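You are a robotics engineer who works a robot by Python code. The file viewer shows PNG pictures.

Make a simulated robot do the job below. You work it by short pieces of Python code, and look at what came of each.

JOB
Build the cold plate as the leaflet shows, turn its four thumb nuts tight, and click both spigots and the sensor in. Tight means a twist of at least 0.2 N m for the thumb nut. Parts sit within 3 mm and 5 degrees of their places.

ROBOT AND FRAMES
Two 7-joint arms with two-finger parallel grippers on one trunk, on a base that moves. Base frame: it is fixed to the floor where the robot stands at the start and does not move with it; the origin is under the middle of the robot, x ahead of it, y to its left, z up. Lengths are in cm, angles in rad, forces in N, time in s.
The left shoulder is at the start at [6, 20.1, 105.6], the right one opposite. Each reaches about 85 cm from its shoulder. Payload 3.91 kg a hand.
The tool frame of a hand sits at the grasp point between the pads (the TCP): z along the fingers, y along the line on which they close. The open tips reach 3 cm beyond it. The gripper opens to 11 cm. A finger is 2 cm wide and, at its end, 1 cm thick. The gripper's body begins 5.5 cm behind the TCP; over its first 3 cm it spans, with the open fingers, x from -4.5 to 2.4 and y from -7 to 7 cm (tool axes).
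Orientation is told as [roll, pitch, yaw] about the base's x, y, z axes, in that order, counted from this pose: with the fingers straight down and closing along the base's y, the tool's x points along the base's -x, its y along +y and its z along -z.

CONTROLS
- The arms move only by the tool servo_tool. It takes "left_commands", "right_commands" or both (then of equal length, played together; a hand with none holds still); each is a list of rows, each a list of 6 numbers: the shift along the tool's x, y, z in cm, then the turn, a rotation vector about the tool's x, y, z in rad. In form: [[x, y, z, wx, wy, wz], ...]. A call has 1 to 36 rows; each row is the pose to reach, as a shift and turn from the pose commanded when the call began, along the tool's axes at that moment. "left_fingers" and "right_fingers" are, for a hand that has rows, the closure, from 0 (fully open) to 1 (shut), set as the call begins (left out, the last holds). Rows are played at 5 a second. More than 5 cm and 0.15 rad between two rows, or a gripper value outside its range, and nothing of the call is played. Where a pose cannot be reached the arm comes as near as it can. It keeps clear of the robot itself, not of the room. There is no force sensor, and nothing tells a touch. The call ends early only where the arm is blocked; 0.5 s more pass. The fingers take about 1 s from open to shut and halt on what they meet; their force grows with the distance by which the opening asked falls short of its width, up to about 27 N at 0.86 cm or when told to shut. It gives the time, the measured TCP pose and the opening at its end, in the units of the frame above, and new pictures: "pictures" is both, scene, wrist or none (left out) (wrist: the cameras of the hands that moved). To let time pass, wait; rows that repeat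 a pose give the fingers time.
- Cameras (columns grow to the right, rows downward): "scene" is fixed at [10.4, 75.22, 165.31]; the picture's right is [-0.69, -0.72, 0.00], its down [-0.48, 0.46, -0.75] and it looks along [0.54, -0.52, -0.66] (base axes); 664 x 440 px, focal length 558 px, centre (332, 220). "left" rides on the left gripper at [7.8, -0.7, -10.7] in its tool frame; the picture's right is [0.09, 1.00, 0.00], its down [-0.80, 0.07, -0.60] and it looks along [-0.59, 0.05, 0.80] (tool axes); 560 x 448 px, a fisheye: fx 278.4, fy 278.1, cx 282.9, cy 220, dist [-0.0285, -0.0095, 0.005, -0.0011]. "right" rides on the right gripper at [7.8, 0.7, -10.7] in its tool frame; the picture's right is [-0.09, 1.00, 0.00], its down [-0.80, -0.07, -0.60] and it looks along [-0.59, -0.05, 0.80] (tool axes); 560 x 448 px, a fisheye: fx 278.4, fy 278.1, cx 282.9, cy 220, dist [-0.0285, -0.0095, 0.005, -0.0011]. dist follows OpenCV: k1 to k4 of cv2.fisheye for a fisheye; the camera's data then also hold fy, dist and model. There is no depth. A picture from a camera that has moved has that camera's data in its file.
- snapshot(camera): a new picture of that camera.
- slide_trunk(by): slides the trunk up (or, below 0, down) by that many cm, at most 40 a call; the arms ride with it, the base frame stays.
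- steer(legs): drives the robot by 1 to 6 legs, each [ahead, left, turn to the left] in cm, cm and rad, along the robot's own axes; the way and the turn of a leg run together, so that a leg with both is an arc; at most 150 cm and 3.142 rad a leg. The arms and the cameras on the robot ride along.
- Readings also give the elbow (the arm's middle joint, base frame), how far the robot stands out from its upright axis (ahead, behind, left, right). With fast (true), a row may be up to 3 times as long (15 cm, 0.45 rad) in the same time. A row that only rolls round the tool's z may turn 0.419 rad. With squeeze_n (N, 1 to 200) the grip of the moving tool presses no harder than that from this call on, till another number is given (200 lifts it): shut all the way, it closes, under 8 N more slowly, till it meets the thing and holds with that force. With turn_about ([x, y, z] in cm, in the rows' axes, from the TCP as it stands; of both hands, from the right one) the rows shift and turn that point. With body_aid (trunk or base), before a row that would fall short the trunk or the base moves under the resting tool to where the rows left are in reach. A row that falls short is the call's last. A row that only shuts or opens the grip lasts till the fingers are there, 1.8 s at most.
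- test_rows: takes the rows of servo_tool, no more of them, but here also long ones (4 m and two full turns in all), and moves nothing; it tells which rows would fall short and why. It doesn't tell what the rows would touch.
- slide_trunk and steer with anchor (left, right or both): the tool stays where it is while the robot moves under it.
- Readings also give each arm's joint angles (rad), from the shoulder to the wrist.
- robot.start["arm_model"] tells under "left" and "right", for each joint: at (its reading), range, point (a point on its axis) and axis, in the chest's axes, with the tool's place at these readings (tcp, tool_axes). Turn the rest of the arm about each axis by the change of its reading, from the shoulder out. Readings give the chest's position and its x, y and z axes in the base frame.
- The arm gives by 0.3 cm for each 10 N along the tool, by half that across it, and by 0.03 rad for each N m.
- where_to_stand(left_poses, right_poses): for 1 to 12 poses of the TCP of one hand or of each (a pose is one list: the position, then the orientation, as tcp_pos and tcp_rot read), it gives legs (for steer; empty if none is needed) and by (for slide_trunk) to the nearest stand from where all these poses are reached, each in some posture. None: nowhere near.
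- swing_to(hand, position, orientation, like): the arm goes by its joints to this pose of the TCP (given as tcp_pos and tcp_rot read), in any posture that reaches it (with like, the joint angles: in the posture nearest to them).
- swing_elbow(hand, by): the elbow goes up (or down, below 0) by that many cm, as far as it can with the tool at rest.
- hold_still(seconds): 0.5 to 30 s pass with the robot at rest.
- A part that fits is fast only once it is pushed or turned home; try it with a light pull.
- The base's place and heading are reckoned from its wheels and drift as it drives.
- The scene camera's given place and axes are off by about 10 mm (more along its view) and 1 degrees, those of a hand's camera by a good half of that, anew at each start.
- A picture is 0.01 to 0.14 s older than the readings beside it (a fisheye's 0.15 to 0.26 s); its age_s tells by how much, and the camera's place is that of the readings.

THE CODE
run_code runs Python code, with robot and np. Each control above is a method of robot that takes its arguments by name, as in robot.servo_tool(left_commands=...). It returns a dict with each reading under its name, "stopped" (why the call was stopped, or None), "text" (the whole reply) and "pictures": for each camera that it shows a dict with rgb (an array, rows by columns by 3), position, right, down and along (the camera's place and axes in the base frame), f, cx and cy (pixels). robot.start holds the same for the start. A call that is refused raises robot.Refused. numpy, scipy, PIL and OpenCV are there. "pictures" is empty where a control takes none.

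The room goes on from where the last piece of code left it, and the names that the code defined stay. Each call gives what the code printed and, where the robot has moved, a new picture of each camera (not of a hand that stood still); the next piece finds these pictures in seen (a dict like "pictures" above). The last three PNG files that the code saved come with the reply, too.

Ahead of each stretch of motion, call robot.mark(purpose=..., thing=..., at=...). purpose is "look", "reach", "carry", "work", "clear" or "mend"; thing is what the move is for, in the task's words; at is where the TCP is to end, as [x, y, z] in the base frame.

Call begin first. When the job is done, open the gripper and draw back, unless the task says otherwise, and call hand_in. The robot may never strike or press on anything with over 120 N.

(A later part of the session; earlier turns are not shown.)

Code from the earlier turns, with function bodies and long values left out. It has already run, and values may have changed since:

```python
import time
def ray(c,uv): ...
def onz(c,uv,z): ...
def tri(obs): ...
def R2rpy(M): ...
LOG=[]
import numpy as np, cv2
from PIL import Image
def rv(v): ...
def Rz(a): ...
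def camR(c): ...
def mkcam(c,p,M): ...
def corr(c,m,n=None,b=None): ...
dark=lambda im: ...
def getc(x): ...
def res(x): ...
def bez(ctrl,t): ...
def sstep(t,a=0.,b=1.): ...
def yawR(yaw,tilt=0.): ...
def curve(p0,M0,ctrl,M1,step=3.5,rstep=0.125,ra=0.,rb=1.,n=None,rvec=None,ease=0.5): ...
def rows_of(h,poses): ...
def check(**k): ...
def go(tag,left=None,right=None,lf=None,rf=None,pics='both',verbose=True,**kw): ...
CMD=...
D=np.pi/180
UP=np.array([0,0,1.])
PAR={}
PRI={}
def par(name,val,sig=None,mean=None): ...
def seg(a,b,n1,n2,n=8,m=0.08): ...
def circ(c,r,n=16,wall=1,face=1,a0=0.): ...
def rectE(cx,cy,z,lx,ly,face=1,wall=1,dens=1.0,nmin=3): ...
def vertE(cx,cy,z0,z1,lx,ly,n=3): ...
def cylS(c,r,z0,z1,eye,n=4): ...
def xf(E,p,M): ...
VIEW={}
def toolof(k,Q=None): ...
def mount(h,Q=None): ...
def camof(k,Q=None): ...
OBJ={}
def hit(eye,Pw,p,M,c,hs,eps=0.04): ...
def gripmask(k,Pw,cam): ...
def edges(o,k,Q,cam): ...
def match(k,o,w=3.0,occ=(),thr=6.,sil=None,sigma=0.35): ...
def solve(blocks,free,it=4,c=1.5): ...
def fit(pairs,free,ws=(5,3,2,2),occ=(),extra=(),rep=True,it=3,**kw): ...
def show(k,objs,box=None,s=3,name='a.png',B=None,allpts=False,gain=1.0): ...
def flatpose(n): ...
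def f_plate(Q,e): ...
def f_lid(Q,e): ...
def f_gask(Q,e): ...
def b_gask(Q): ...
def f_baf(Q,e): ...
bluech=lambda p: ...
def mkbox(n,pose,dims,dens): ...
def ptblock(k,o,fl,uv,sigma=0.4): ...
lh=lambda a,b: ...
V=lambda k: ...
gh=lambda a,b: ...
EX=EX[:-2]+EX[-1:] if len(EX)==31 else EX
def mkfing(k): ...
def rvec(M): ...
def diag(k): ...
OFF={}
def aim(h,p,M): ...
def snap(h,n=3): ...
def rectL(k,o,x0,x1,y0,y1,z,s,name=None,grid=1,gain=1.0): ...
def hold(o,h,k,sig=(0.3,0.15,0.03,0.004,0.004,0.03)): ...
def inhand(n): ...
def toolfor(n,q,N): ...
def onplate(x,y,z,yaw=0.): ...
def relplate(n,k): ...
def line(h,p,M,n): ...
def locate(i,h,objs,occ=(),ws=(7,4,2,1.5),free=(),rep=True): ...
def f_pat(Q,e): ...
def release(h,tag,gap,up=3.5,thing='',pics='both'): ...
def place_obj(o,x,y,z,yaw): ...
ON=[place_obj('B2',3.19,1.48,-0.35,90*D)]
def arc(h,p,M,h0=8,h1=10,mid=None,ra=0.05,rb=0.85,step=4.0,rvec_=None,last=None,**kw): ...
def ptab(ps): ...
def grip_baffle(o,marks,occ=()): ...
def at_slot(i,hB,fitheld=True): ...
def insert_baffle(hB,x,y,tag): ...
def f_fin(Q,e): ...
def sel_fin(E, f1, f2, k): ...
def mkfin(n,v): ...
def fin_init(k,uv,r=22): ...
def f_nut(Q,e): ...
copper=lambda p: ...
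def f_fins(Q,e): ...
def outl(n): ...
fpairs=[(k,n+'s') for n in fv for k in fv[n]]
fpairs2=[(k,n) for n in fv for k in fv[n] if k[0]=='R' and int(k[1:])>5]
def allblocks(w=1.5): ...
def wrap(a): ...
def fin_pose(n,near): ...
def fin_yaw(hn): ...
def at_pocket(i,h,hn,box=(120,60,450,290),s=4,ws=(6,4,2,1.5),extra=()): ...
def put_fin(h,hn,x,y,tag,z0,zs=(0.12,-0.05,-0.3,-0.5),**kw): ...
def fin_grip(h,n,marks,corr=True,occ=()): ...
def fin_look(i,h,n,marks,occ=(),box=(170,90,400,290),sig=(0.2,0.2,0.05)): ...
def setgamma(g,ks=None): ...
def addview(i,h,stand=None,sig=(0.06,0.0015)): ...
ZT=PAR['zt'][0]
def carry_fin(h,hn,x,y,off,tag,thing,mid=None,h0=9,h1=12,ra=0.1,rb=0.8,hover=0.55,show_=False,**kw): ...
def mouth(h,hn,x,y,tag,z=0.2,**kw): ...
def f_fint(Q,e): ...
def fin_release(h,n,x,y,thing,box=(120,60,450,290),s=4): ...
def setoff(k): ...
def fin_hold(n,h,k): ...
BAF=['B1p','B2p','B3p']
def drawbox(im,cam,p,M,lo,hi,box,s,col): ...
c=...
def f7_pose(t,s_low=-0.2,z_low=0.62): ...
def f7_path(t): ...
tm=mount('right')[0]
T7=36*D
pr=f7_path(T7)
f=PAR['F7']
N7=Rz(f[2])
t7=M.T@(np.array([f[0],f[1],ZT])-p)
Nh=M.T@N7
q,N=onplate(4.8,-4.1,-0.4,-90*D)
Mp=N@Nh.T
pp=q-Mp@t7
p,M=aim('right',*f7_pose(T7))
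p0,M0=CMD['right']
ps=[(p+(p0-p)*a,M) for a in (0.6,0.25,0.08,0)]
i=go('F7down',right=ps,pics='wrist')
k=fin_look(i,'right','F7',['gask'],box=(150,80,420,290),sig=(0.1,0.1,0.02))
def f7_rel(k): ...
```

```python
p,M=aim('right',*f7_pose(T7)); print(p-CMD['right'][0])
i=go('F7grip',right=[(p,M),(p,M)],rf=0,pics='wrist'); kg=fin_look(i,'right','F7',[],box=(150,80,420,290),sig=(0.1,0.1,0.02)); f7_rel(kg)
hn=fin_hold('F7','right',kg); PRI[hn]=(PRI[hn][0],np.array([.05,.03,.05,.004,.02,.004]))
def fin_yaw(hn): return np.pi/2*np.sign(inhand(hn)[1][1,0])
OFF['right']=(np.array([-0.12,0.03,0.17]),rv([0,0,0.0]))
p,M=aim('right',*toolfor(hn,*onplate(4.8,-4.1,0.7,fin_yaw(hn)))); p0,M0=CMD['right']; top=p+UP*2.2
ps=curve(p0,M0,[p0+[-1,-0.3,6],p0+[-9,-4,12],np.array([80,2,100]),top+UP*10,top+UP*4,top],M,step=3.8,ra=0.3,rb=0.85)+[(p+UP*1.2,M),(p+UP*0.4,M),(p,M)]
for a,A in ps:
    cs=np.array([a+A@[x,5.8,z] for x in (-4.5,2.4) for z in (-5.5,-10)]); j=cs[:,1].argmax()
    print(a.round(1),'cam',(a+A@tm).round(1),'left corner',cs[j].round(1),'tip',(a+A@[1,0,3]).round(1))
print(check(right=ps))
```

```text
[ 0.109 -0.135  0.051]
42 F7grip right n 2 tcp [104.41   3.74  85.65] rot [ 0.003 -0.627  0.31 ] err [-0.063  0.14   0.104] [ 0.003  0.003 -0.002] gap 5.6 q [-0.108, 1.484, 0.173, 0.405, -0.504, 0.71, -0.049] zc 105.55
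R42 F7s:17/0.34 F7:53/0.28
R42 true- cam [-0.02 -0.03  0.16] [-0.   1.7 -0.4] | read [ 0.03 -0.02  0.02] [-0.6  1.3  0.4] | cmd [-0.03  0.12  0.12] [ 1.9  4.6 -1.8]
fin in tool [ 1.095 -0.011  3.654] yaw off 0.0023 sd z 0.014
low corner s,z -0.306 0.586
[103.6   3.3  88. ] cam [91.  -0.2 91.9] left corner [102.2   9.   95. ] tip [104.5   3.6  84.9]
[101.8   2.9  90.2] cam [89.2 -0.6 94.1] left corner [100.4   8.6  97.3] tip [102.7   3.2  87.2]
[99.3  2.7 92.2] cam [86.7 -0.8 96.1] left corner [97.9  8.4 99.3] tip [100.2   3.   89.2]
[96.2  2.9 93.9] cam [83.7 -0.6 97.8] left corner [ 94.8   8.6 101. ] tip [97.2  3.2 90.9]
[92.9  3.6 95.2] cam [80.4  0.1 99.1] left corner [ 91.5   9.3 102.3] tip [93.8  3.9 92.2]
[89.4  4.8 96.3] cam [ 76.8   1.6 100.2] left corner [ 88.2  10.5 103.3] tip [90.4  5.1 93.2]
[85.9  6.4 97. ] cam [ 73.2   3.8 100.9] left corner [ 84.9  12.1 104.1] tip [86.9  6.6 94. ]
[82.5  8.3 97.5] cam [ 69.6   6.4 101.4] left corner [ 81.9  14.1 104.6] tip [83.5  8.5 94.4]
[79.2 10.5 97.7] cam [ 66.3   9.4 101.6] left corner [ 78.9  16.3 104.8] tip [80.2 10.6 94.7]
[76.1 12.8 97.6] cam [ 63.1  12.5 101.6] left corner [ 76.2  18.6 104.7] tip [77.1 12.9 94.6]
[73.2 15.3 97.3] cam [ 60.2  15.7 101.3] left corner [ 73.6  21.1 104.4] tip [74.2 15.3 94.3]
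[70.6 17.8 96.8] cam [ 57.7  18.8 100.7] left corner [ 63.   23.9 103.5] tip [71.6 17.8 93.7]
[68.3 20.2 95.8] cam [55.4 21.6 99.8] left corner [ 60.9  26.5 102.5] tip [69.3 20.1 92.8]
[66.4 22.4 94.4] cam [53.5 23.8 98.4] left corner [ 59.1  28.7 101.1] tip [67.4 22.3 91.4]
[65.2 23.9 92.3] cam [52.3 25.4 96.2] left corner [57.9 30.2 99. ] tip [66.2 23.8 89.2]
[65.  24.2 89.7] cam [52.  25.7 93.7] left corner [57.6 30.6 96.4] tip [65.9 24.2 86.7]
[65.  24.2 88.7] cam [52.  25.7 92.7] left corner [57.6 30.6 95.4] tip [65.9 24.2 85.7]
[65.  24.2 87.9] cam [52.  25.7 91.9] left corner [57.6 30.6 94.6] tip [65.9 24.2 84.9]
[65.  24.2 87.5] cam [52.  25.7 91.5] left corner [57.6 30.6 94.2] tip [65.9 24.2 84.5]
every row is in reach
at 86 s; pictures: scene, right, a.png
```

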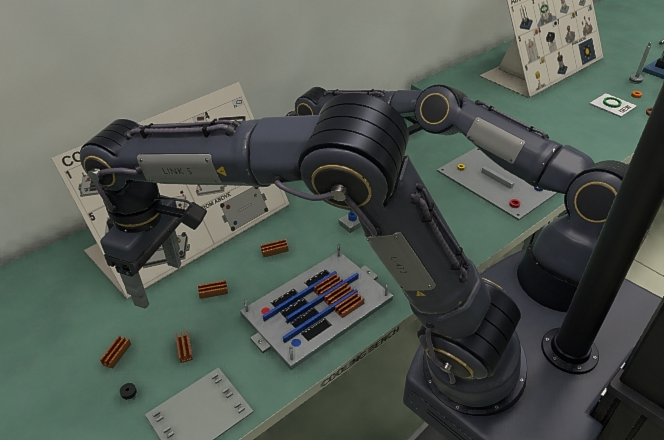

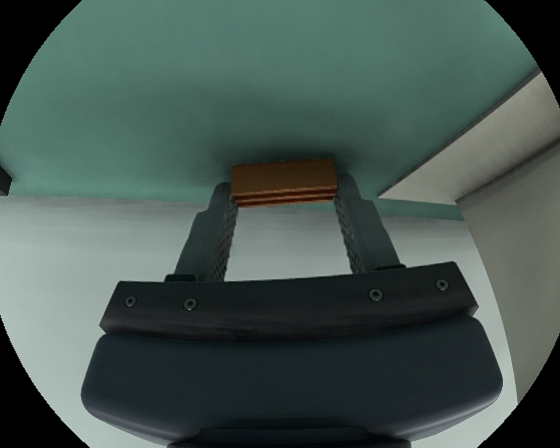

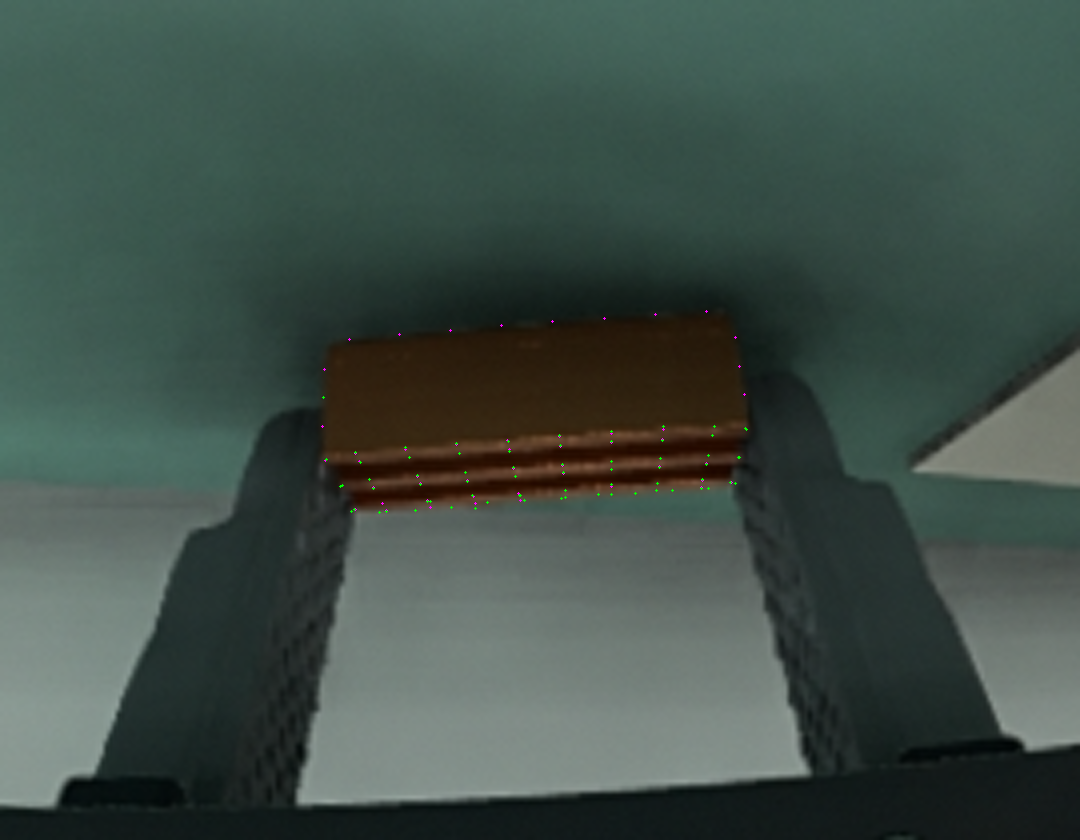

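```python
p,M=aim('right',*toolfor(hn,*onplate(5.05,-4.1,0.7,fin_yaw(hn)))); p0,M0=CMD['right']; top=p+UP*2.2
ps=curve(p0,M0,[p0+[-1,-0.3,6],p0+[-9,-4,12],np.array([80,2,100]),top+UP*10,top+UP*4,top],M,step=3.8,ra=0.3,rb=0.85)+[(p+UP*1.2,M),(p+UP*0.4,M),(p,M)]
robot.mark(purpose='carry',thing='fin block 4 to its pocket',at=[float(v) for v in p-UP*1.1])
i=go('F7carry',right=ps); k,q,N=at_pocket(i,'right',hn,extra=BAF+['F8p','F5p','F6p'],box=(60,20,520,290),s=3)
```

```text
43 F7carry right n 19 tcp [65.1  24.34 87.65] rot [-0.001 -0.624 -0.074] err [-0.117  0.119  0.135] [-0.003  0.002 -0.002] gap 5.6 q [-1.365, 1.183, -0.534, 1.709, -0.607, 0.424, 1.669] zc 105.58
R43 plate:32/0.47 pat:14/0.45 B1p:27/0.69 B2p:35/0.67 B3p:27/0.89 F8p:31/0.99 F5p:33/0.68 F6p:31/0.72
R43 true- cam [-0.16 -0.14  0.24] [  1.7  -8.6 -13.6] | read [-0.18 -0.17  0.18] [  3.3 -11.1 -13.3] | cmd [-0.3  -0.05  0.32] [  0.5  -9.2 -15.8]
R43 F7h:58/0.22 F7hs:20/0.39
inhand [ 1.114 -0.011  3.639  0.    -0.001 -0.001]
on plate [ 4.89  -4.21   0.858] [ 0.    -0.01  -0.015]
at 90 s; pictures: scene, right, a.png
```

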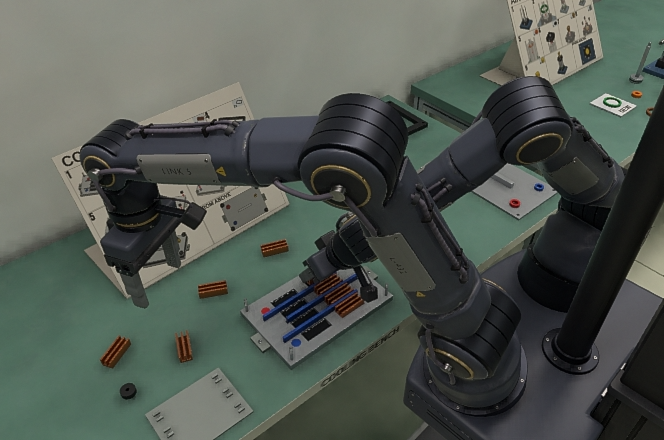

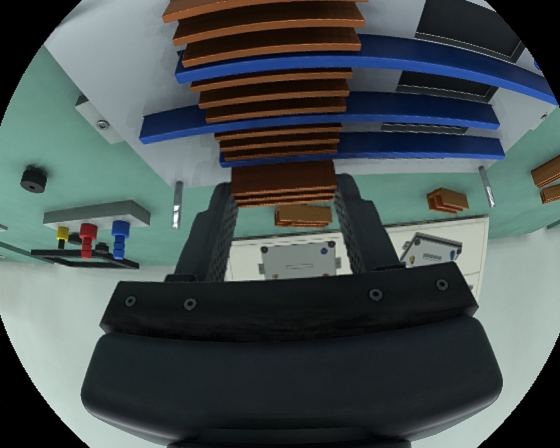

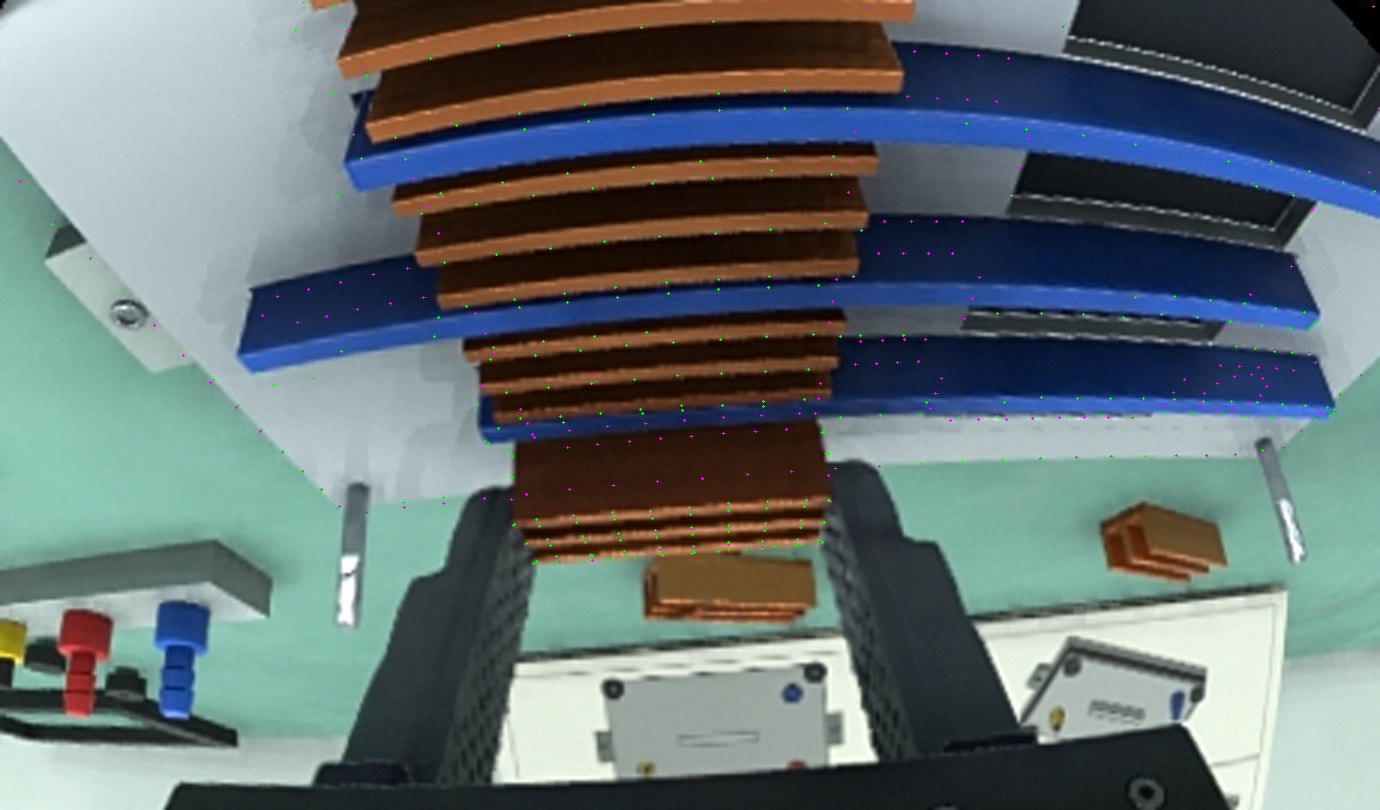

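```python
par('studD',[7.08,11.47,0.3,3.6],[.1,.1,.1,.6])
def f_stud(Q,e,z0=0.2):
    dx,dy,r,H=Q['studD']; h=Q['plateD'][2]
    return np.vstack([np.vstack([cylS([a*dx,b*dy],r,h+z0,h+H-0.1,e,6),circ([a*dx,b*dy,h+H],r,8)]) for a in(1,-1) for b in(1,-1)])
OBJ['stud']={'names':['plate','plateD','studD','zt'],'fn':f_stud,'pose':flatpose('plate'),'sil':True,'along':0.5}
c=camof('R39'); 
print(tri([(camof('R39'),(128,66.5)),(camof('R34'),(142,125)),(camof('R29'),(153,173.5)),(camof('R16'),(407.5,20.5))]),onplate(-7.08,-11.47,0)[0])
PAR['nR43']=np.zeros(6); PRI['nR43']=(np.zeros(6),np.array([.08]*3+[.0015]*3))
show('R43',['plate','stud']+BAF,(20,0,560,290),2,'a.png'); show('R39',['plate','stud']+BAF,(100,0,560,290),3,'b.png');
```

```text
(array([53.665, 17.738, 86.86 ]), [array([-0.4, -0.5]), array([-0.2, -0. ]), array([0.1, 0.2]), array([-0.6,  0.2])]) [53.701 17.71  83.382]
at 90 s; pictures: a.png, b.png
```

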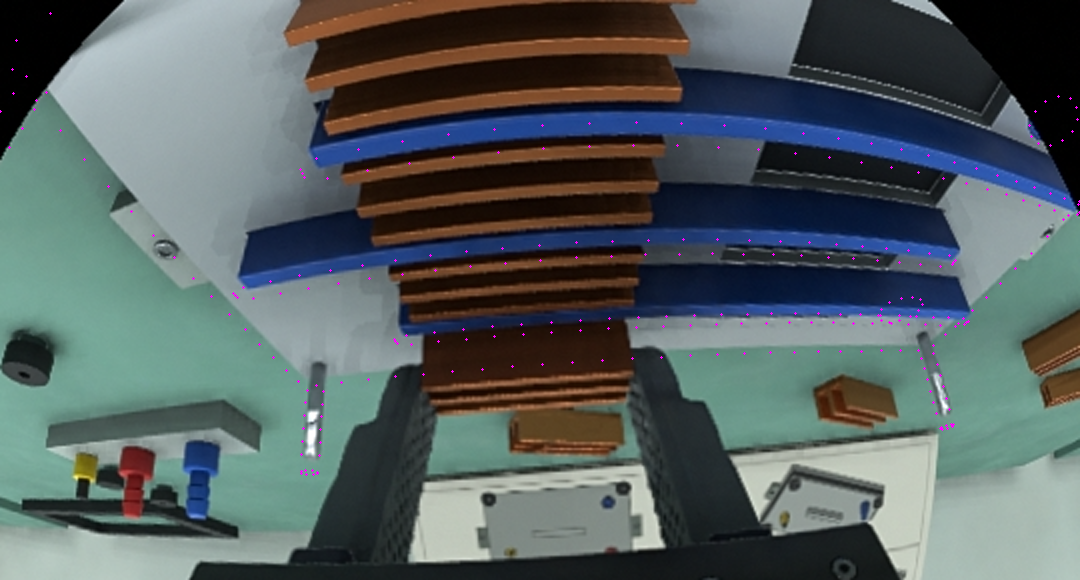

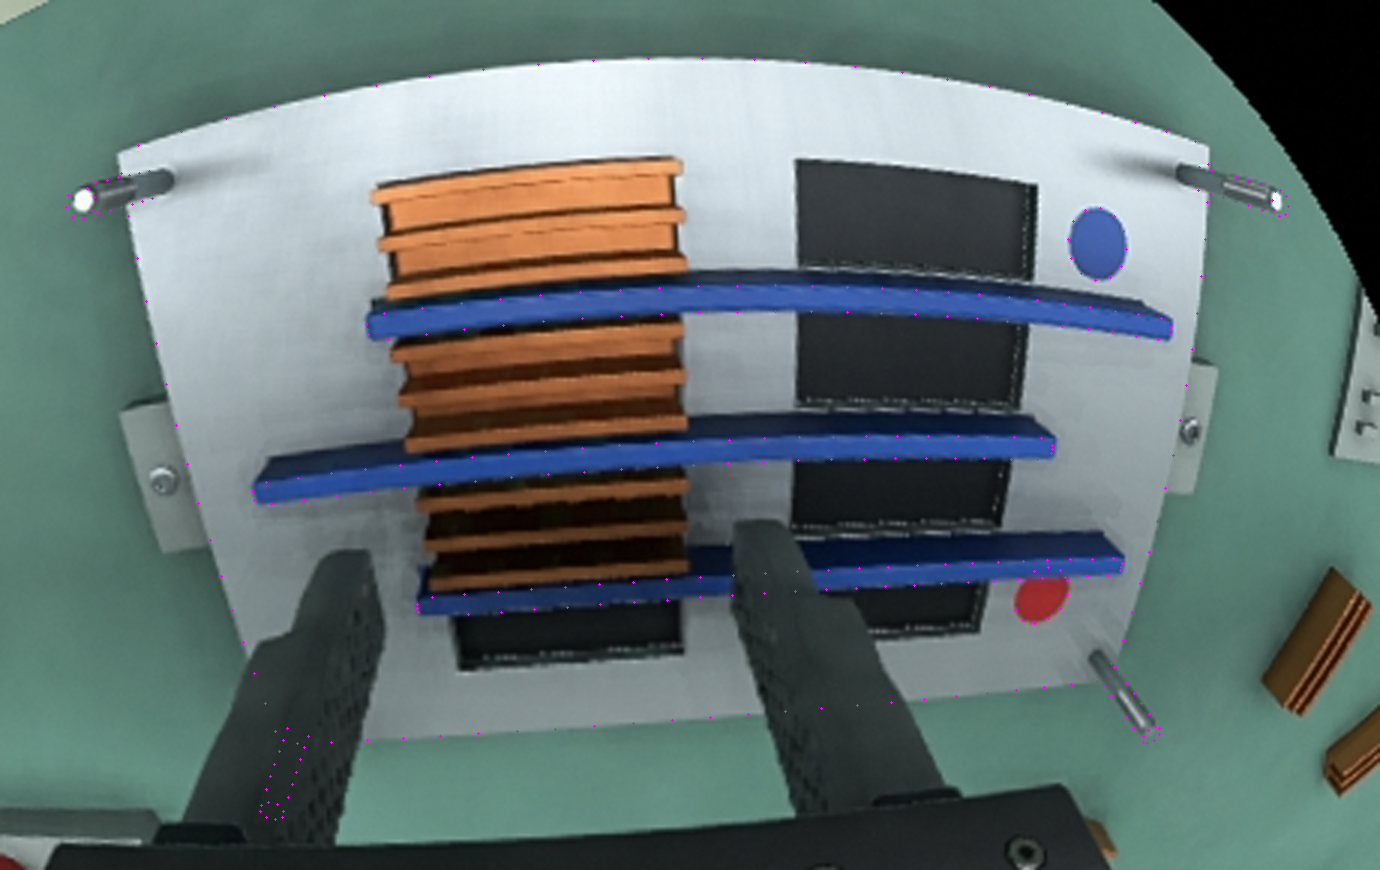

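```python
PAR['studD'][3]=3.48
st=lambda a,b:(lambda Q:[a*Q['studD'][0],b*Q['studD'][1],Q['plateD'][2]+Q['studD'][3]])
E43=[ptblock('R43','stud',st(1,-1),(175.3,226.8),1),ptblock('R43','stud',st(1,1),(492,205),1)]
bt=lambda a,b:(lambda Q:[a*Q['bafT'][0]/2,b*Q['bafT'][1]/2,Q['bafT'][2]])
E43+=[ptblock('R43','B3p',bt(-1,-1),(142.8,143.3),1),ptblock('R43','B3p',bt(1,-1),(498,128.8),1),ptblock('R43','B1p',bt(-1,-1),(178.8,82.5),1),ptblock('R43','B2p',bt(1,-1),(503.5,158),1)]
solve(E43,['nR43'],it=4); print(PAR['nR43'],[np.round(b['f'](PAR),1) for b in E43])
VIEW['R43']['objs']=['plate','pat','stud']+BAF+['F8p','F5p','F6p']
for kk in ('R14','R15','R16','R19','R20','R23'): VIEW[kk]['objs']=['plate','pat','stud']
for kk in ('R26','R27','R28','R29'): VIEW[kk]['objs']=['plate','pat','stud']+BAF+(['F8p'] if kk=='R29' else [])
for kk in ('R32','R33','R34'): VIEW[kk]['objs']=['plate','pat','stud']+BAF+['F8p']+(['F5p'] if kk=='R34' else [])
for kk in ('R37','R38','R39'): VIEW[kk]['objs']=['plate','pat','stud']+BAF+['F8p','F5p']+(['F6p'] if kk=='R39' else [])
for kk in ('R17','R18','R12','R13'): pass
for n in ('F8p','F5p','F6p'): PRI[n]=(np.r_[PAR[n][:2],-0.38,0,0,0],np.array([.1,.1,.2,.01,.01,.03]))
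fpairs=[(kk,o) for kk,o in fpairs if o[:2] in ('F1','F2','F3','F4')]; fpairs2=[(kk,o) for kk,o in fpairs2 if o[:2] in ('F1','F2','F3','F4')]+[('R43','F4s'),('R43','F3s')]
for it in range(3):
    Bs=allblocks(2 if it<2 else 1.5); names_=list(dict.fromkeys(n for b in Bs for n in b['names']))
    sd=solve(Bs+EX,names_,it=2)
for n in ['zt','mright','mleft','mscene','plate','plateD','patD','studD','fingD','finD','bafT','lidD','gaskD','F8p','F5p','F6p']+BAF: print(n,PAR[n],sd[n])
print([(b['o'],len(b['I']),round(float(np.median(np.abs(b['f'](PAR)))*.35*1.48),2)) for b in Bs if b['k']=='R43'])
for kk in ('R23','R29','R33','R37','R39','R43'): diag(kk)
show('R43',VIEW['R43']['objs'],(60,0,560,290),3,'a.png',B=Bs,gain=1.2);
```

```text
[ 0.122 -0.192  0.268 -0.    -0.001  0.   ] [array([0.9, 2.5]), array([2.2, 2.3]), array([-0.1, -0.1]), array([-2.2, -0.6]), array([-0.7, -0.4]), array([-1.3,  0.4])]
zt [81.974] [0.039]
mright [ 0.559 -0.189 -0.048 -0.004  0.007 -0.001] [0.012 0.009 0.034 0.    0.001 0.   ]
mleft [ 0.608 -0.087  0.136  0.017  0.005 -0.014] [0.017 0.014 0.036 0.001 0.001 0.001]
mscene [ 0.614  0.144 -1.696  0.004  0.006  0.007] [0.079 0.07  0.081 0.001 0.001 0.001]
plate [61.607 28.651 -0.074] [0.018 0.019 0.001]
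plateD [16.157 24.957  1.356  4.799  8.818  0.901] [0.011 0.017 0.009 0.004 0.007 0.002]
patD [ 3.2    1.494 17.935  0.764  4.101  5.771  2.354] [0.003 0.009 0.021 0.003 0.003 0.004 0.006]
studD [ 7.098 11.495  0.291  3.305] [0.005 0.008 0.001 0.006]
fingD [0.974 3.006 0.078 0.974] [0.004 0.029 0.007 0.005]
finD [5.594 2.186 1.755 0.266] [0.005 0.003 0.006 0.002]
bafT [17.76   0.506  1.6  ] [0.015 0.002 0.005]
lidD [24.939 16.157  0.584 11.48   7.087  0.369] [0.02  0.015 0.021 0.01  0.008 0.004]
gaskD [16.168 24.962  1.357 12.303 21.069] [0.021 0.021 0.011 0.018 0.019]
F8p [-4.886 -4.059 -0.392 -0.004  0.021  0.008] [0.007 0.005 0.009 0.003 0.003 0.001]
F5p [-1.691 -4.156 -0.394  0.     0.015  0.004] [0.007 0.006 0.009 0.003 0.003 0.002]
F6p [ 1.622 -4.169 -0.43   0.003  0.011 -0.   ] [0.01  0.008 0.009 0.003 0.004 0.003]
B1p [-3.214  1.549 -0.3    0.     0.    -0.002] [0.004 0.005 0.    0.    0.    0.   ]
B2p [ 3.164  1.519 -0.3    0.     0.     0.001] [0.006 0.006 0.    0.    0.    0.   ]
B3p [-0.039 -1.548 -0.3    0.     0.     0.   ] [0.004 0.005 0.    0.    0.    0.   ]
[('F4s', 31, 0.48), ('F3s', 34, 0.26), ('plate', 35, 0.11), ('pat', 40, 0.21), ('stud', 32, 0.56), ('B1p', 47, 0.15), ('B2p', 45, 0.38), ('B3p', 54, 0.16), ('F8p', 45, 0.39), ('F5p', 54, 0.34), ('F6p', 54, 0.37)]
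R23 true- cam [-0.02  0.01  0.11] [-1.1  0.3 -0.2] | read [-0.05 -0.14  0.04] [-1.4 -2.9 -0.1] | cmd [-0.25  0.12  0.22] [-1.1 -4.8  4.6]
R29 true- cam [ 0.11 -0.08 -0.26] [-1.4 -1.5 -1.4] | read [ 0.05  0.03 -0.15] [-0.9 -3.4 -1.4] | cmd [-0.11 -0.    0.03] [ 0.8  0.8 -3.1]
R33 true- cam [-0.03 -0.01  0.15] [-3.9  3.3 -0.3] | read [-0.08 -0.02  0.25] [-3.5  1.1 -1.5] | cmd [-0.14  0.12  0.4 ] [-7.1  1.6 -1.6]
R37 true- cam [-0.01 -0.12  0.1 ] [-1.8  0.7 -2.6] | read [0.01 0.01 0.26] [-4.4  1.5 -1.3] | cmd [-0.26  0.14  0.24] [-3.9  0.8  4.4]
R39 true- cam [-0.   -0.06 -0.12] [-0.9  2.7 -0.4] | read [0.01 0.   0.03] [-1.  -1.  -2.4] | cmd [-0.23  0.05  0.08] [-3.3  3.7  1.8]
R43 true- cam [-0.01 -0.11  0.26] [0.7 0.4 5.3] | read [-0.02 -0.14  0.2 ] [ 2.3 -2.1  5.5] | cmd [-0.14 -0.02  0.33] [-0.6 -0.3  3.1]
at 90 s; pictures: a.png
```

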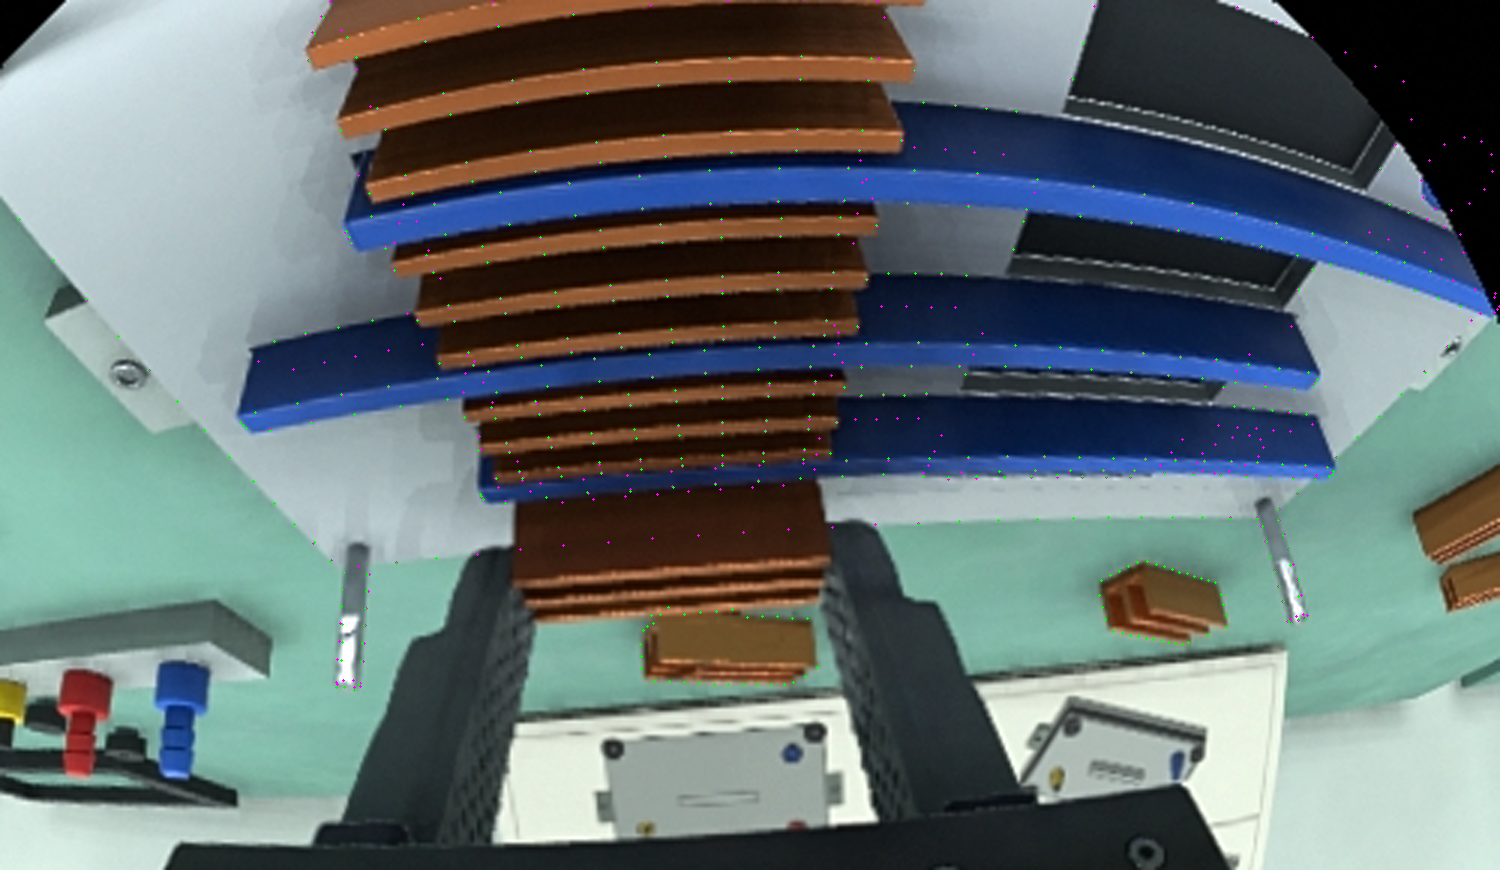

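```python
kR='R43'
def side_views(kR,hn,left=True):
    out=[]
    for h in (['left'] if left else [])+['scene']:
        kk=snap(h,6); out.append(kk)
    return out
kL,kS=side_views(kR,hn)
def seen_from(hn,kR,tag):
    ob=dict(OBJ[hn]); base=OBJ[hn]['pose']; ob['pose']=lambda Q,k:base(Q,kR); ob['names']=OBJ[hn]['names']+VIEW[kR]['names']; OBJ[hn+tag]=ob; return hn+tag
hx=seen_from(hn,kR,'x')
B,sd=fit([(kL,o) for o in ['plate','pat','rack','F1s','F2s','F3s','F4s']],['n'+kL],ws=(3,2,1.5),occ=ON)
B,sd=fit([(kR,hn),(kR,hn+'s')],[hn],ws=(2,1.5),occ=ON); q,N=relplate(hn,kR); print(PAR[hn],q,rvec(N@Rz(-fin_yaw(hn))))
show(kL,[hx,'B2p'],(50,0,150,70),12,'a.png'); show(kS,[hx,'B2p'],(290,245,350,300),14,'b.png',gain=1.5);
```

```text
L44 plate:46/0.15 pat:43/0.31 rack:48/0.07 F1s:32/0.39 F2s:33/0.59 F3s:32/0.37 F4s:34/0.42
R43 F7h:58/0.31 F7hs:20/0.45
[ 1.127 -0.011  3.68   0.    -0.001 -0.001] [ 5.033 -4.176  0.875] [-0.001 -0.001  0.004]
at 90 s; pictures: a.png, b.png
```

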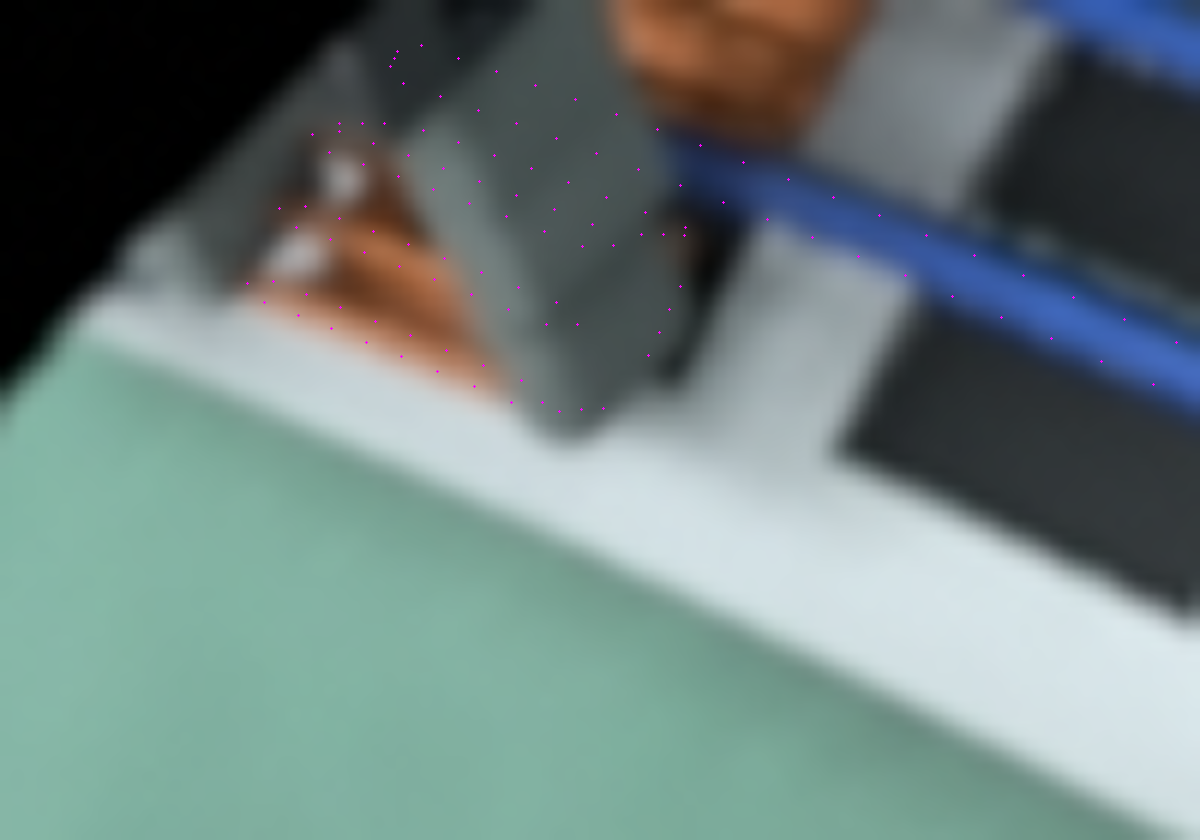

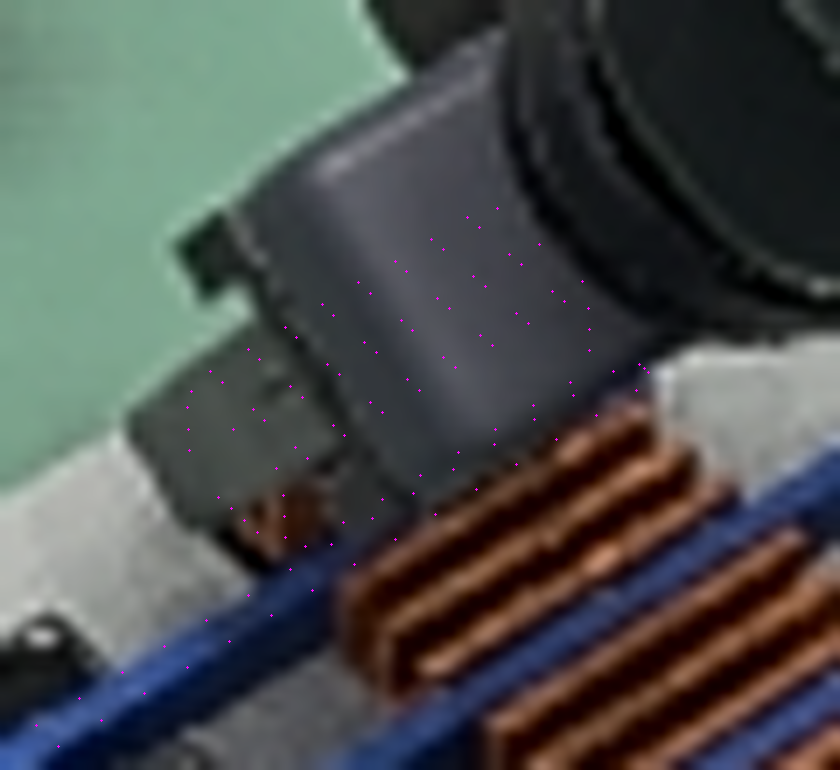

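```python
setoff(kR); par(hn,PAR[hn],[.02,.02,.02,.003,.01,.003])
EXT=['stud']+BAF+['F8p','F5p','F6p']
def locate(i,h,objs,occ=(),ws=(7,4,2,1.5),free=(),rep=True,pred=True):
    k=addview(i,h,sig=(0.1,0.002)); v=VIEW[k]
    if pred and h in OFF:   # start between the reading and the commanded pose plus the last offset
        PAR['n'+k][:3]=0.6*(LOG[i]['cmd'][h][0]+OFF[h][0]-v['p0'])
    B,sd=fit([(k,o) for o in objs],['n'+k]+list(free),ws=ws,occ=occ,rep=rep)
    v['objs']=list(objs); v['occ']=list(occ); v['B']=B
    if rep: diag(k)
    setoff(k); return k,B,sd
k,q,N=mouth('right',hn,4.8,-4.1,'F7mouth',z=0.25,extra=EXT,box=(60,20,520,290),s=3,ws=(4,3,2,1.5))
kL=snap('left',4); B,sd=fit([(kL,o) for o in ['plate','pat','rack','F1s','F2s','F3s','F4s']],['n'+kL],ws=(3,2,1.5),occ=ON,rep=False)
show(kL,[seen_from(hn,k,'x'),'B2p'],(50,0,150,70),10,'b.png');
```

```text
46 F7mouth right n 1 tcp [64.83 24.28 86.99] rot [-0.001 -0.624 -0.073] err [-0.165 -0.033  0.099] [-0.004  0.001  0.002] gap 5.6 q [-1.372, 1.199, -0.538, 1.714, -0.606, 0.41, 1.682] zc 105.58
R46 plate:34/0.13 pat:33/0.16 stud:31/0.73 B1p:48/0.20 B2p:45/0.38 B3p:54/0.28 F8p:58/0.36 F5p:54/0.23 F6p:54/0.25
R46 true- cam [-0.06 -0.11 -0.  ] [-1.2  2.3 -0.9] | read [-0.01 -0.04 -0.  ] [ 0.4 -0.  -2. ] | cmd [-0.18 -0.07  0.1 ] [-3.5  0.8  0. ]
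R46 F7h:54/0.28 F7hs:16/0.39
inhand [ 1.115 -0.014  3.687 -0.    -0.002 -0.   ]
on plate [ 4.778 -4.177  0.013] [-0.002 -0.    -0.003]
at 90 s; pictures: scene, right, a.png, b.png
```

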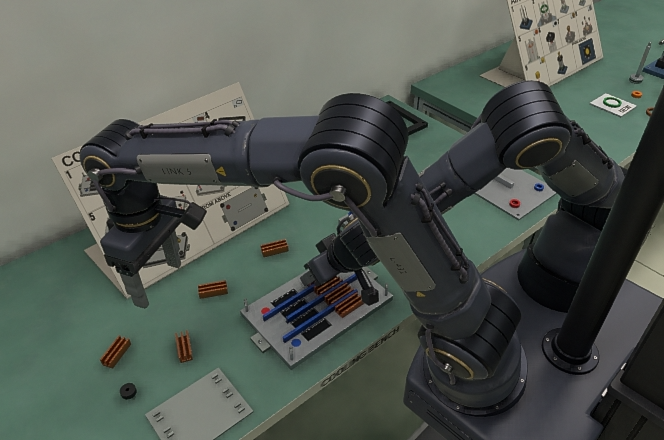

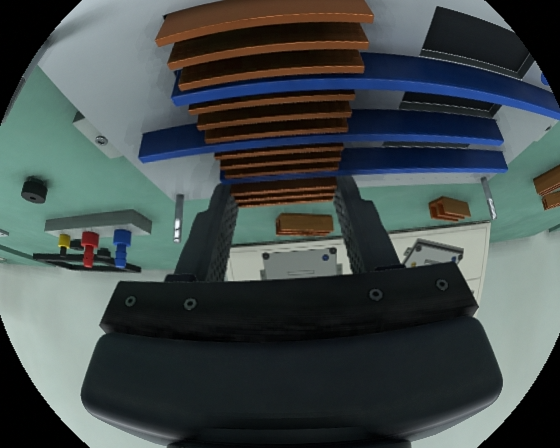

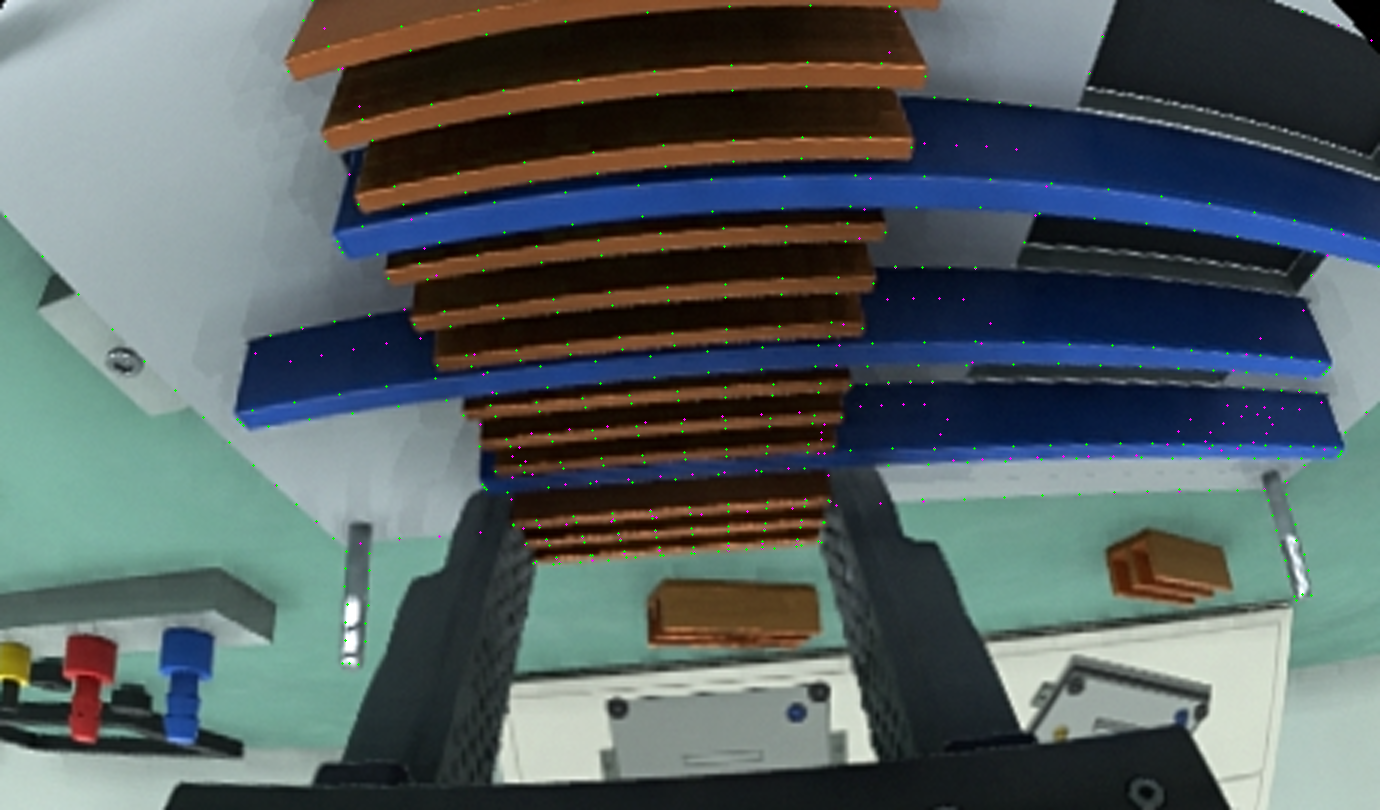

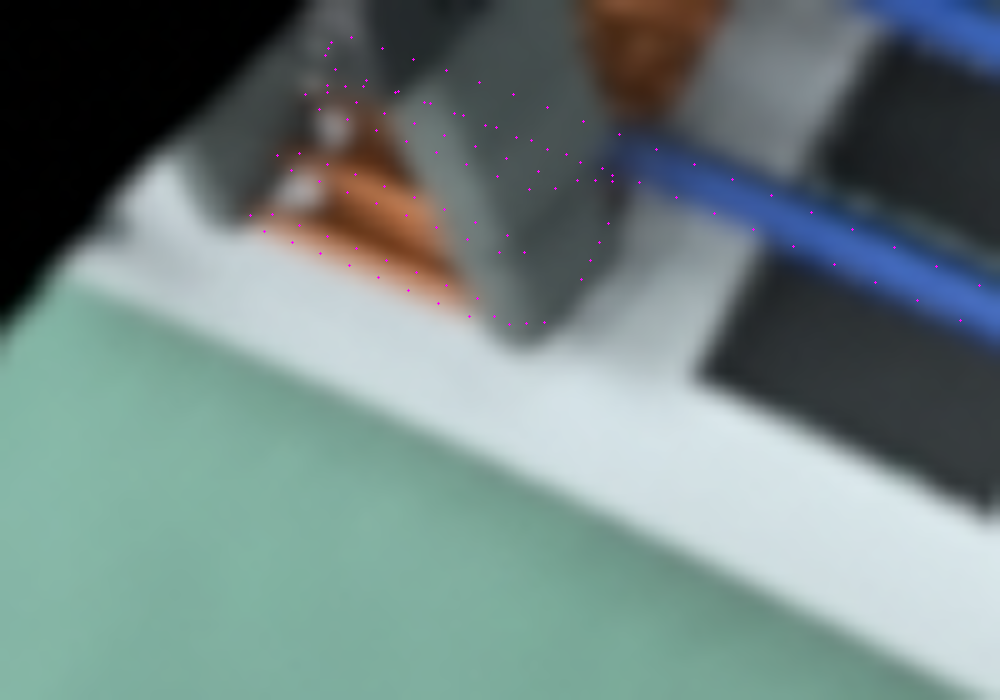

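```python
k,q,N=put_fin('right',hn,4.81,-4.09,'F7in',q[2],zs=(0.05,-0.2,-0.5),extra=EXT,box=(60,20,520,290),s=3,ws=(4,3,2,1.5))
```

```text
48 F7in right n 3 tcp [64.93 24.43 86.61] rot [ 0.002 -0.628 -0.073] err [-0.104  0.045  0.232] [-0.002 -0.004  0.001] gap 5.61 q [-1.374, 1.216, -0.541, 1.707, -0.604, 0.401, 1.689] zc 105.59
R48 plate:7/0.72 pat:2/0.56 stud:26/0.69 B1p:10/0.74 B2p:22/0.93 B3p:50/0.72 F8p:33/1.21 F5p:9/0.77 F6p:28/0.55
R48 true- cam [-0.04 -0.12 -0.08] [ 4.4  1.6 -1.9] | read [-0.1  -0.07 -0.05] [ 5.2  0.7 -4.2] | cmd [-0.2  -0.03  0.18] [ 3.  -3.4 -3.3]
R48 F7h:54/0.28 F7hs:16/0.37
inhand [ 1.115 -0.018  3.688 -0.    -0.004 -0.   ]
on plate [ 4.797 -4.036 -0.416] [ 0.005 -0.005 -0.003]
at 91 s; pictures: scene, right, a.png
```

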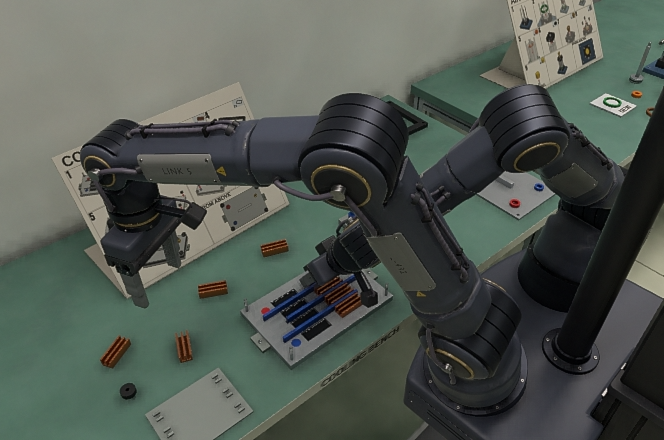

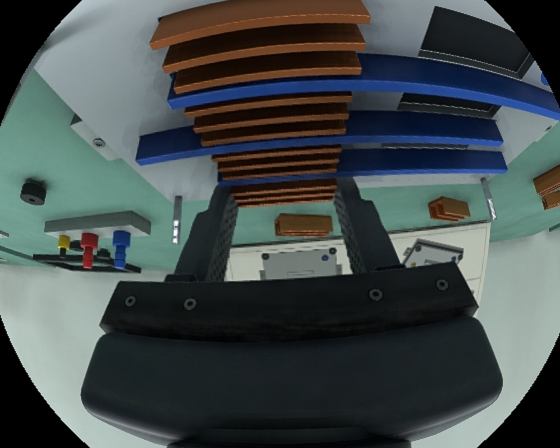

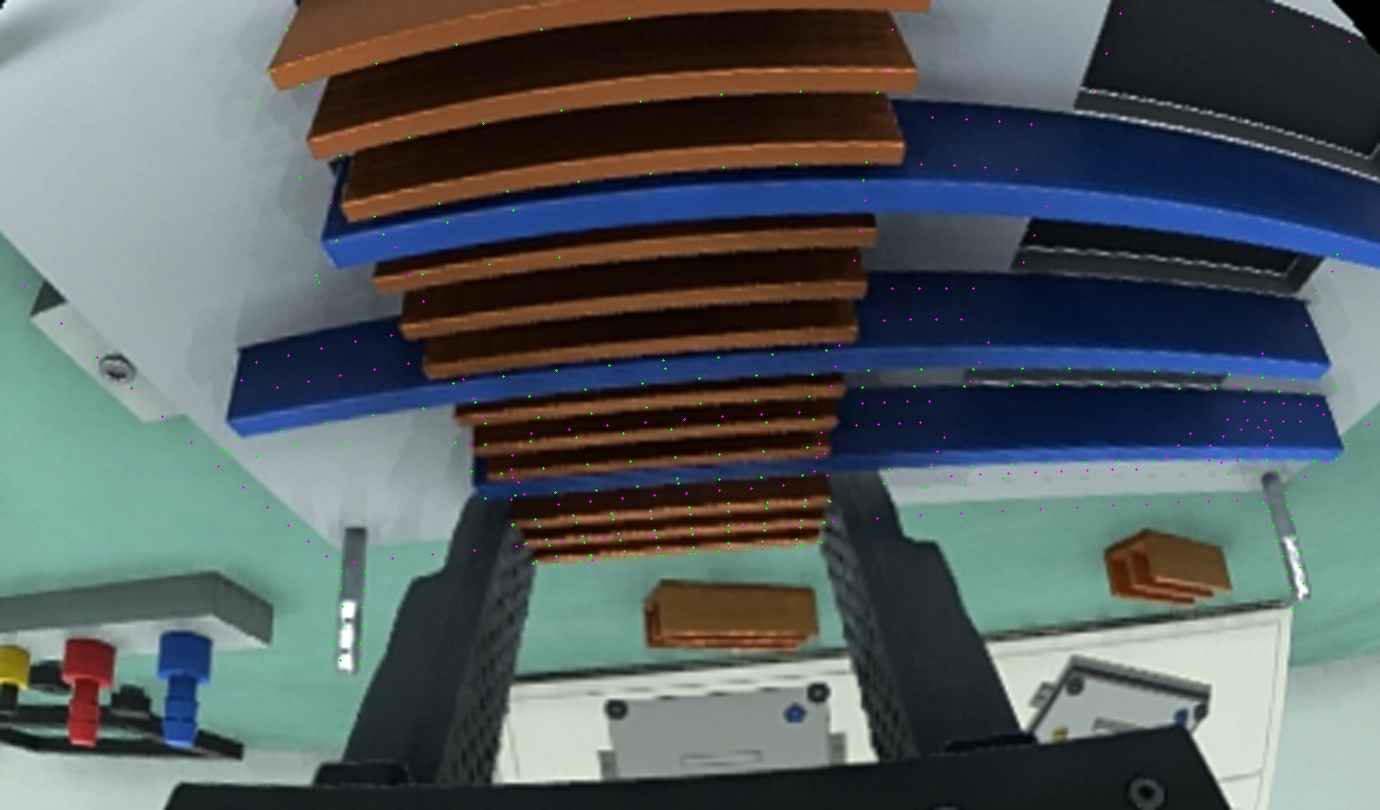

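```python
print(V('R48')['age_s'],V('R48')['position'],V('R46')['position'])
time.sleep(0.6)
kk=snap('right',3); print(V(kk)['age_s'],V(kk)['position'])
print('diff to call picture',np.abs(V(kk)['rgb'].astype(float)-V('R48')['rgb']).mean(),'to mouth',np.abs(V(kk)['rgb'].astype(float)-V('R46')['rgb']).mean())
a=np.vstack([V(x)['rgb'][100:260,120:520] for x in ('R46','R48',kk)]); Image.fromarray(cv2.resize(a,None,fx=3,fy=3,interpolation=cv2.INTER_CUBIC)).save('a.png')
```

```text
0.161 [52.46 26.11 90.82] [52.47 26.   91.21]
0.161 [52.46 26.11 90.82]
diff to call picture 4.754210512329932 to mouth 7.620493197278911
at 91 s; pictures: a.png
```

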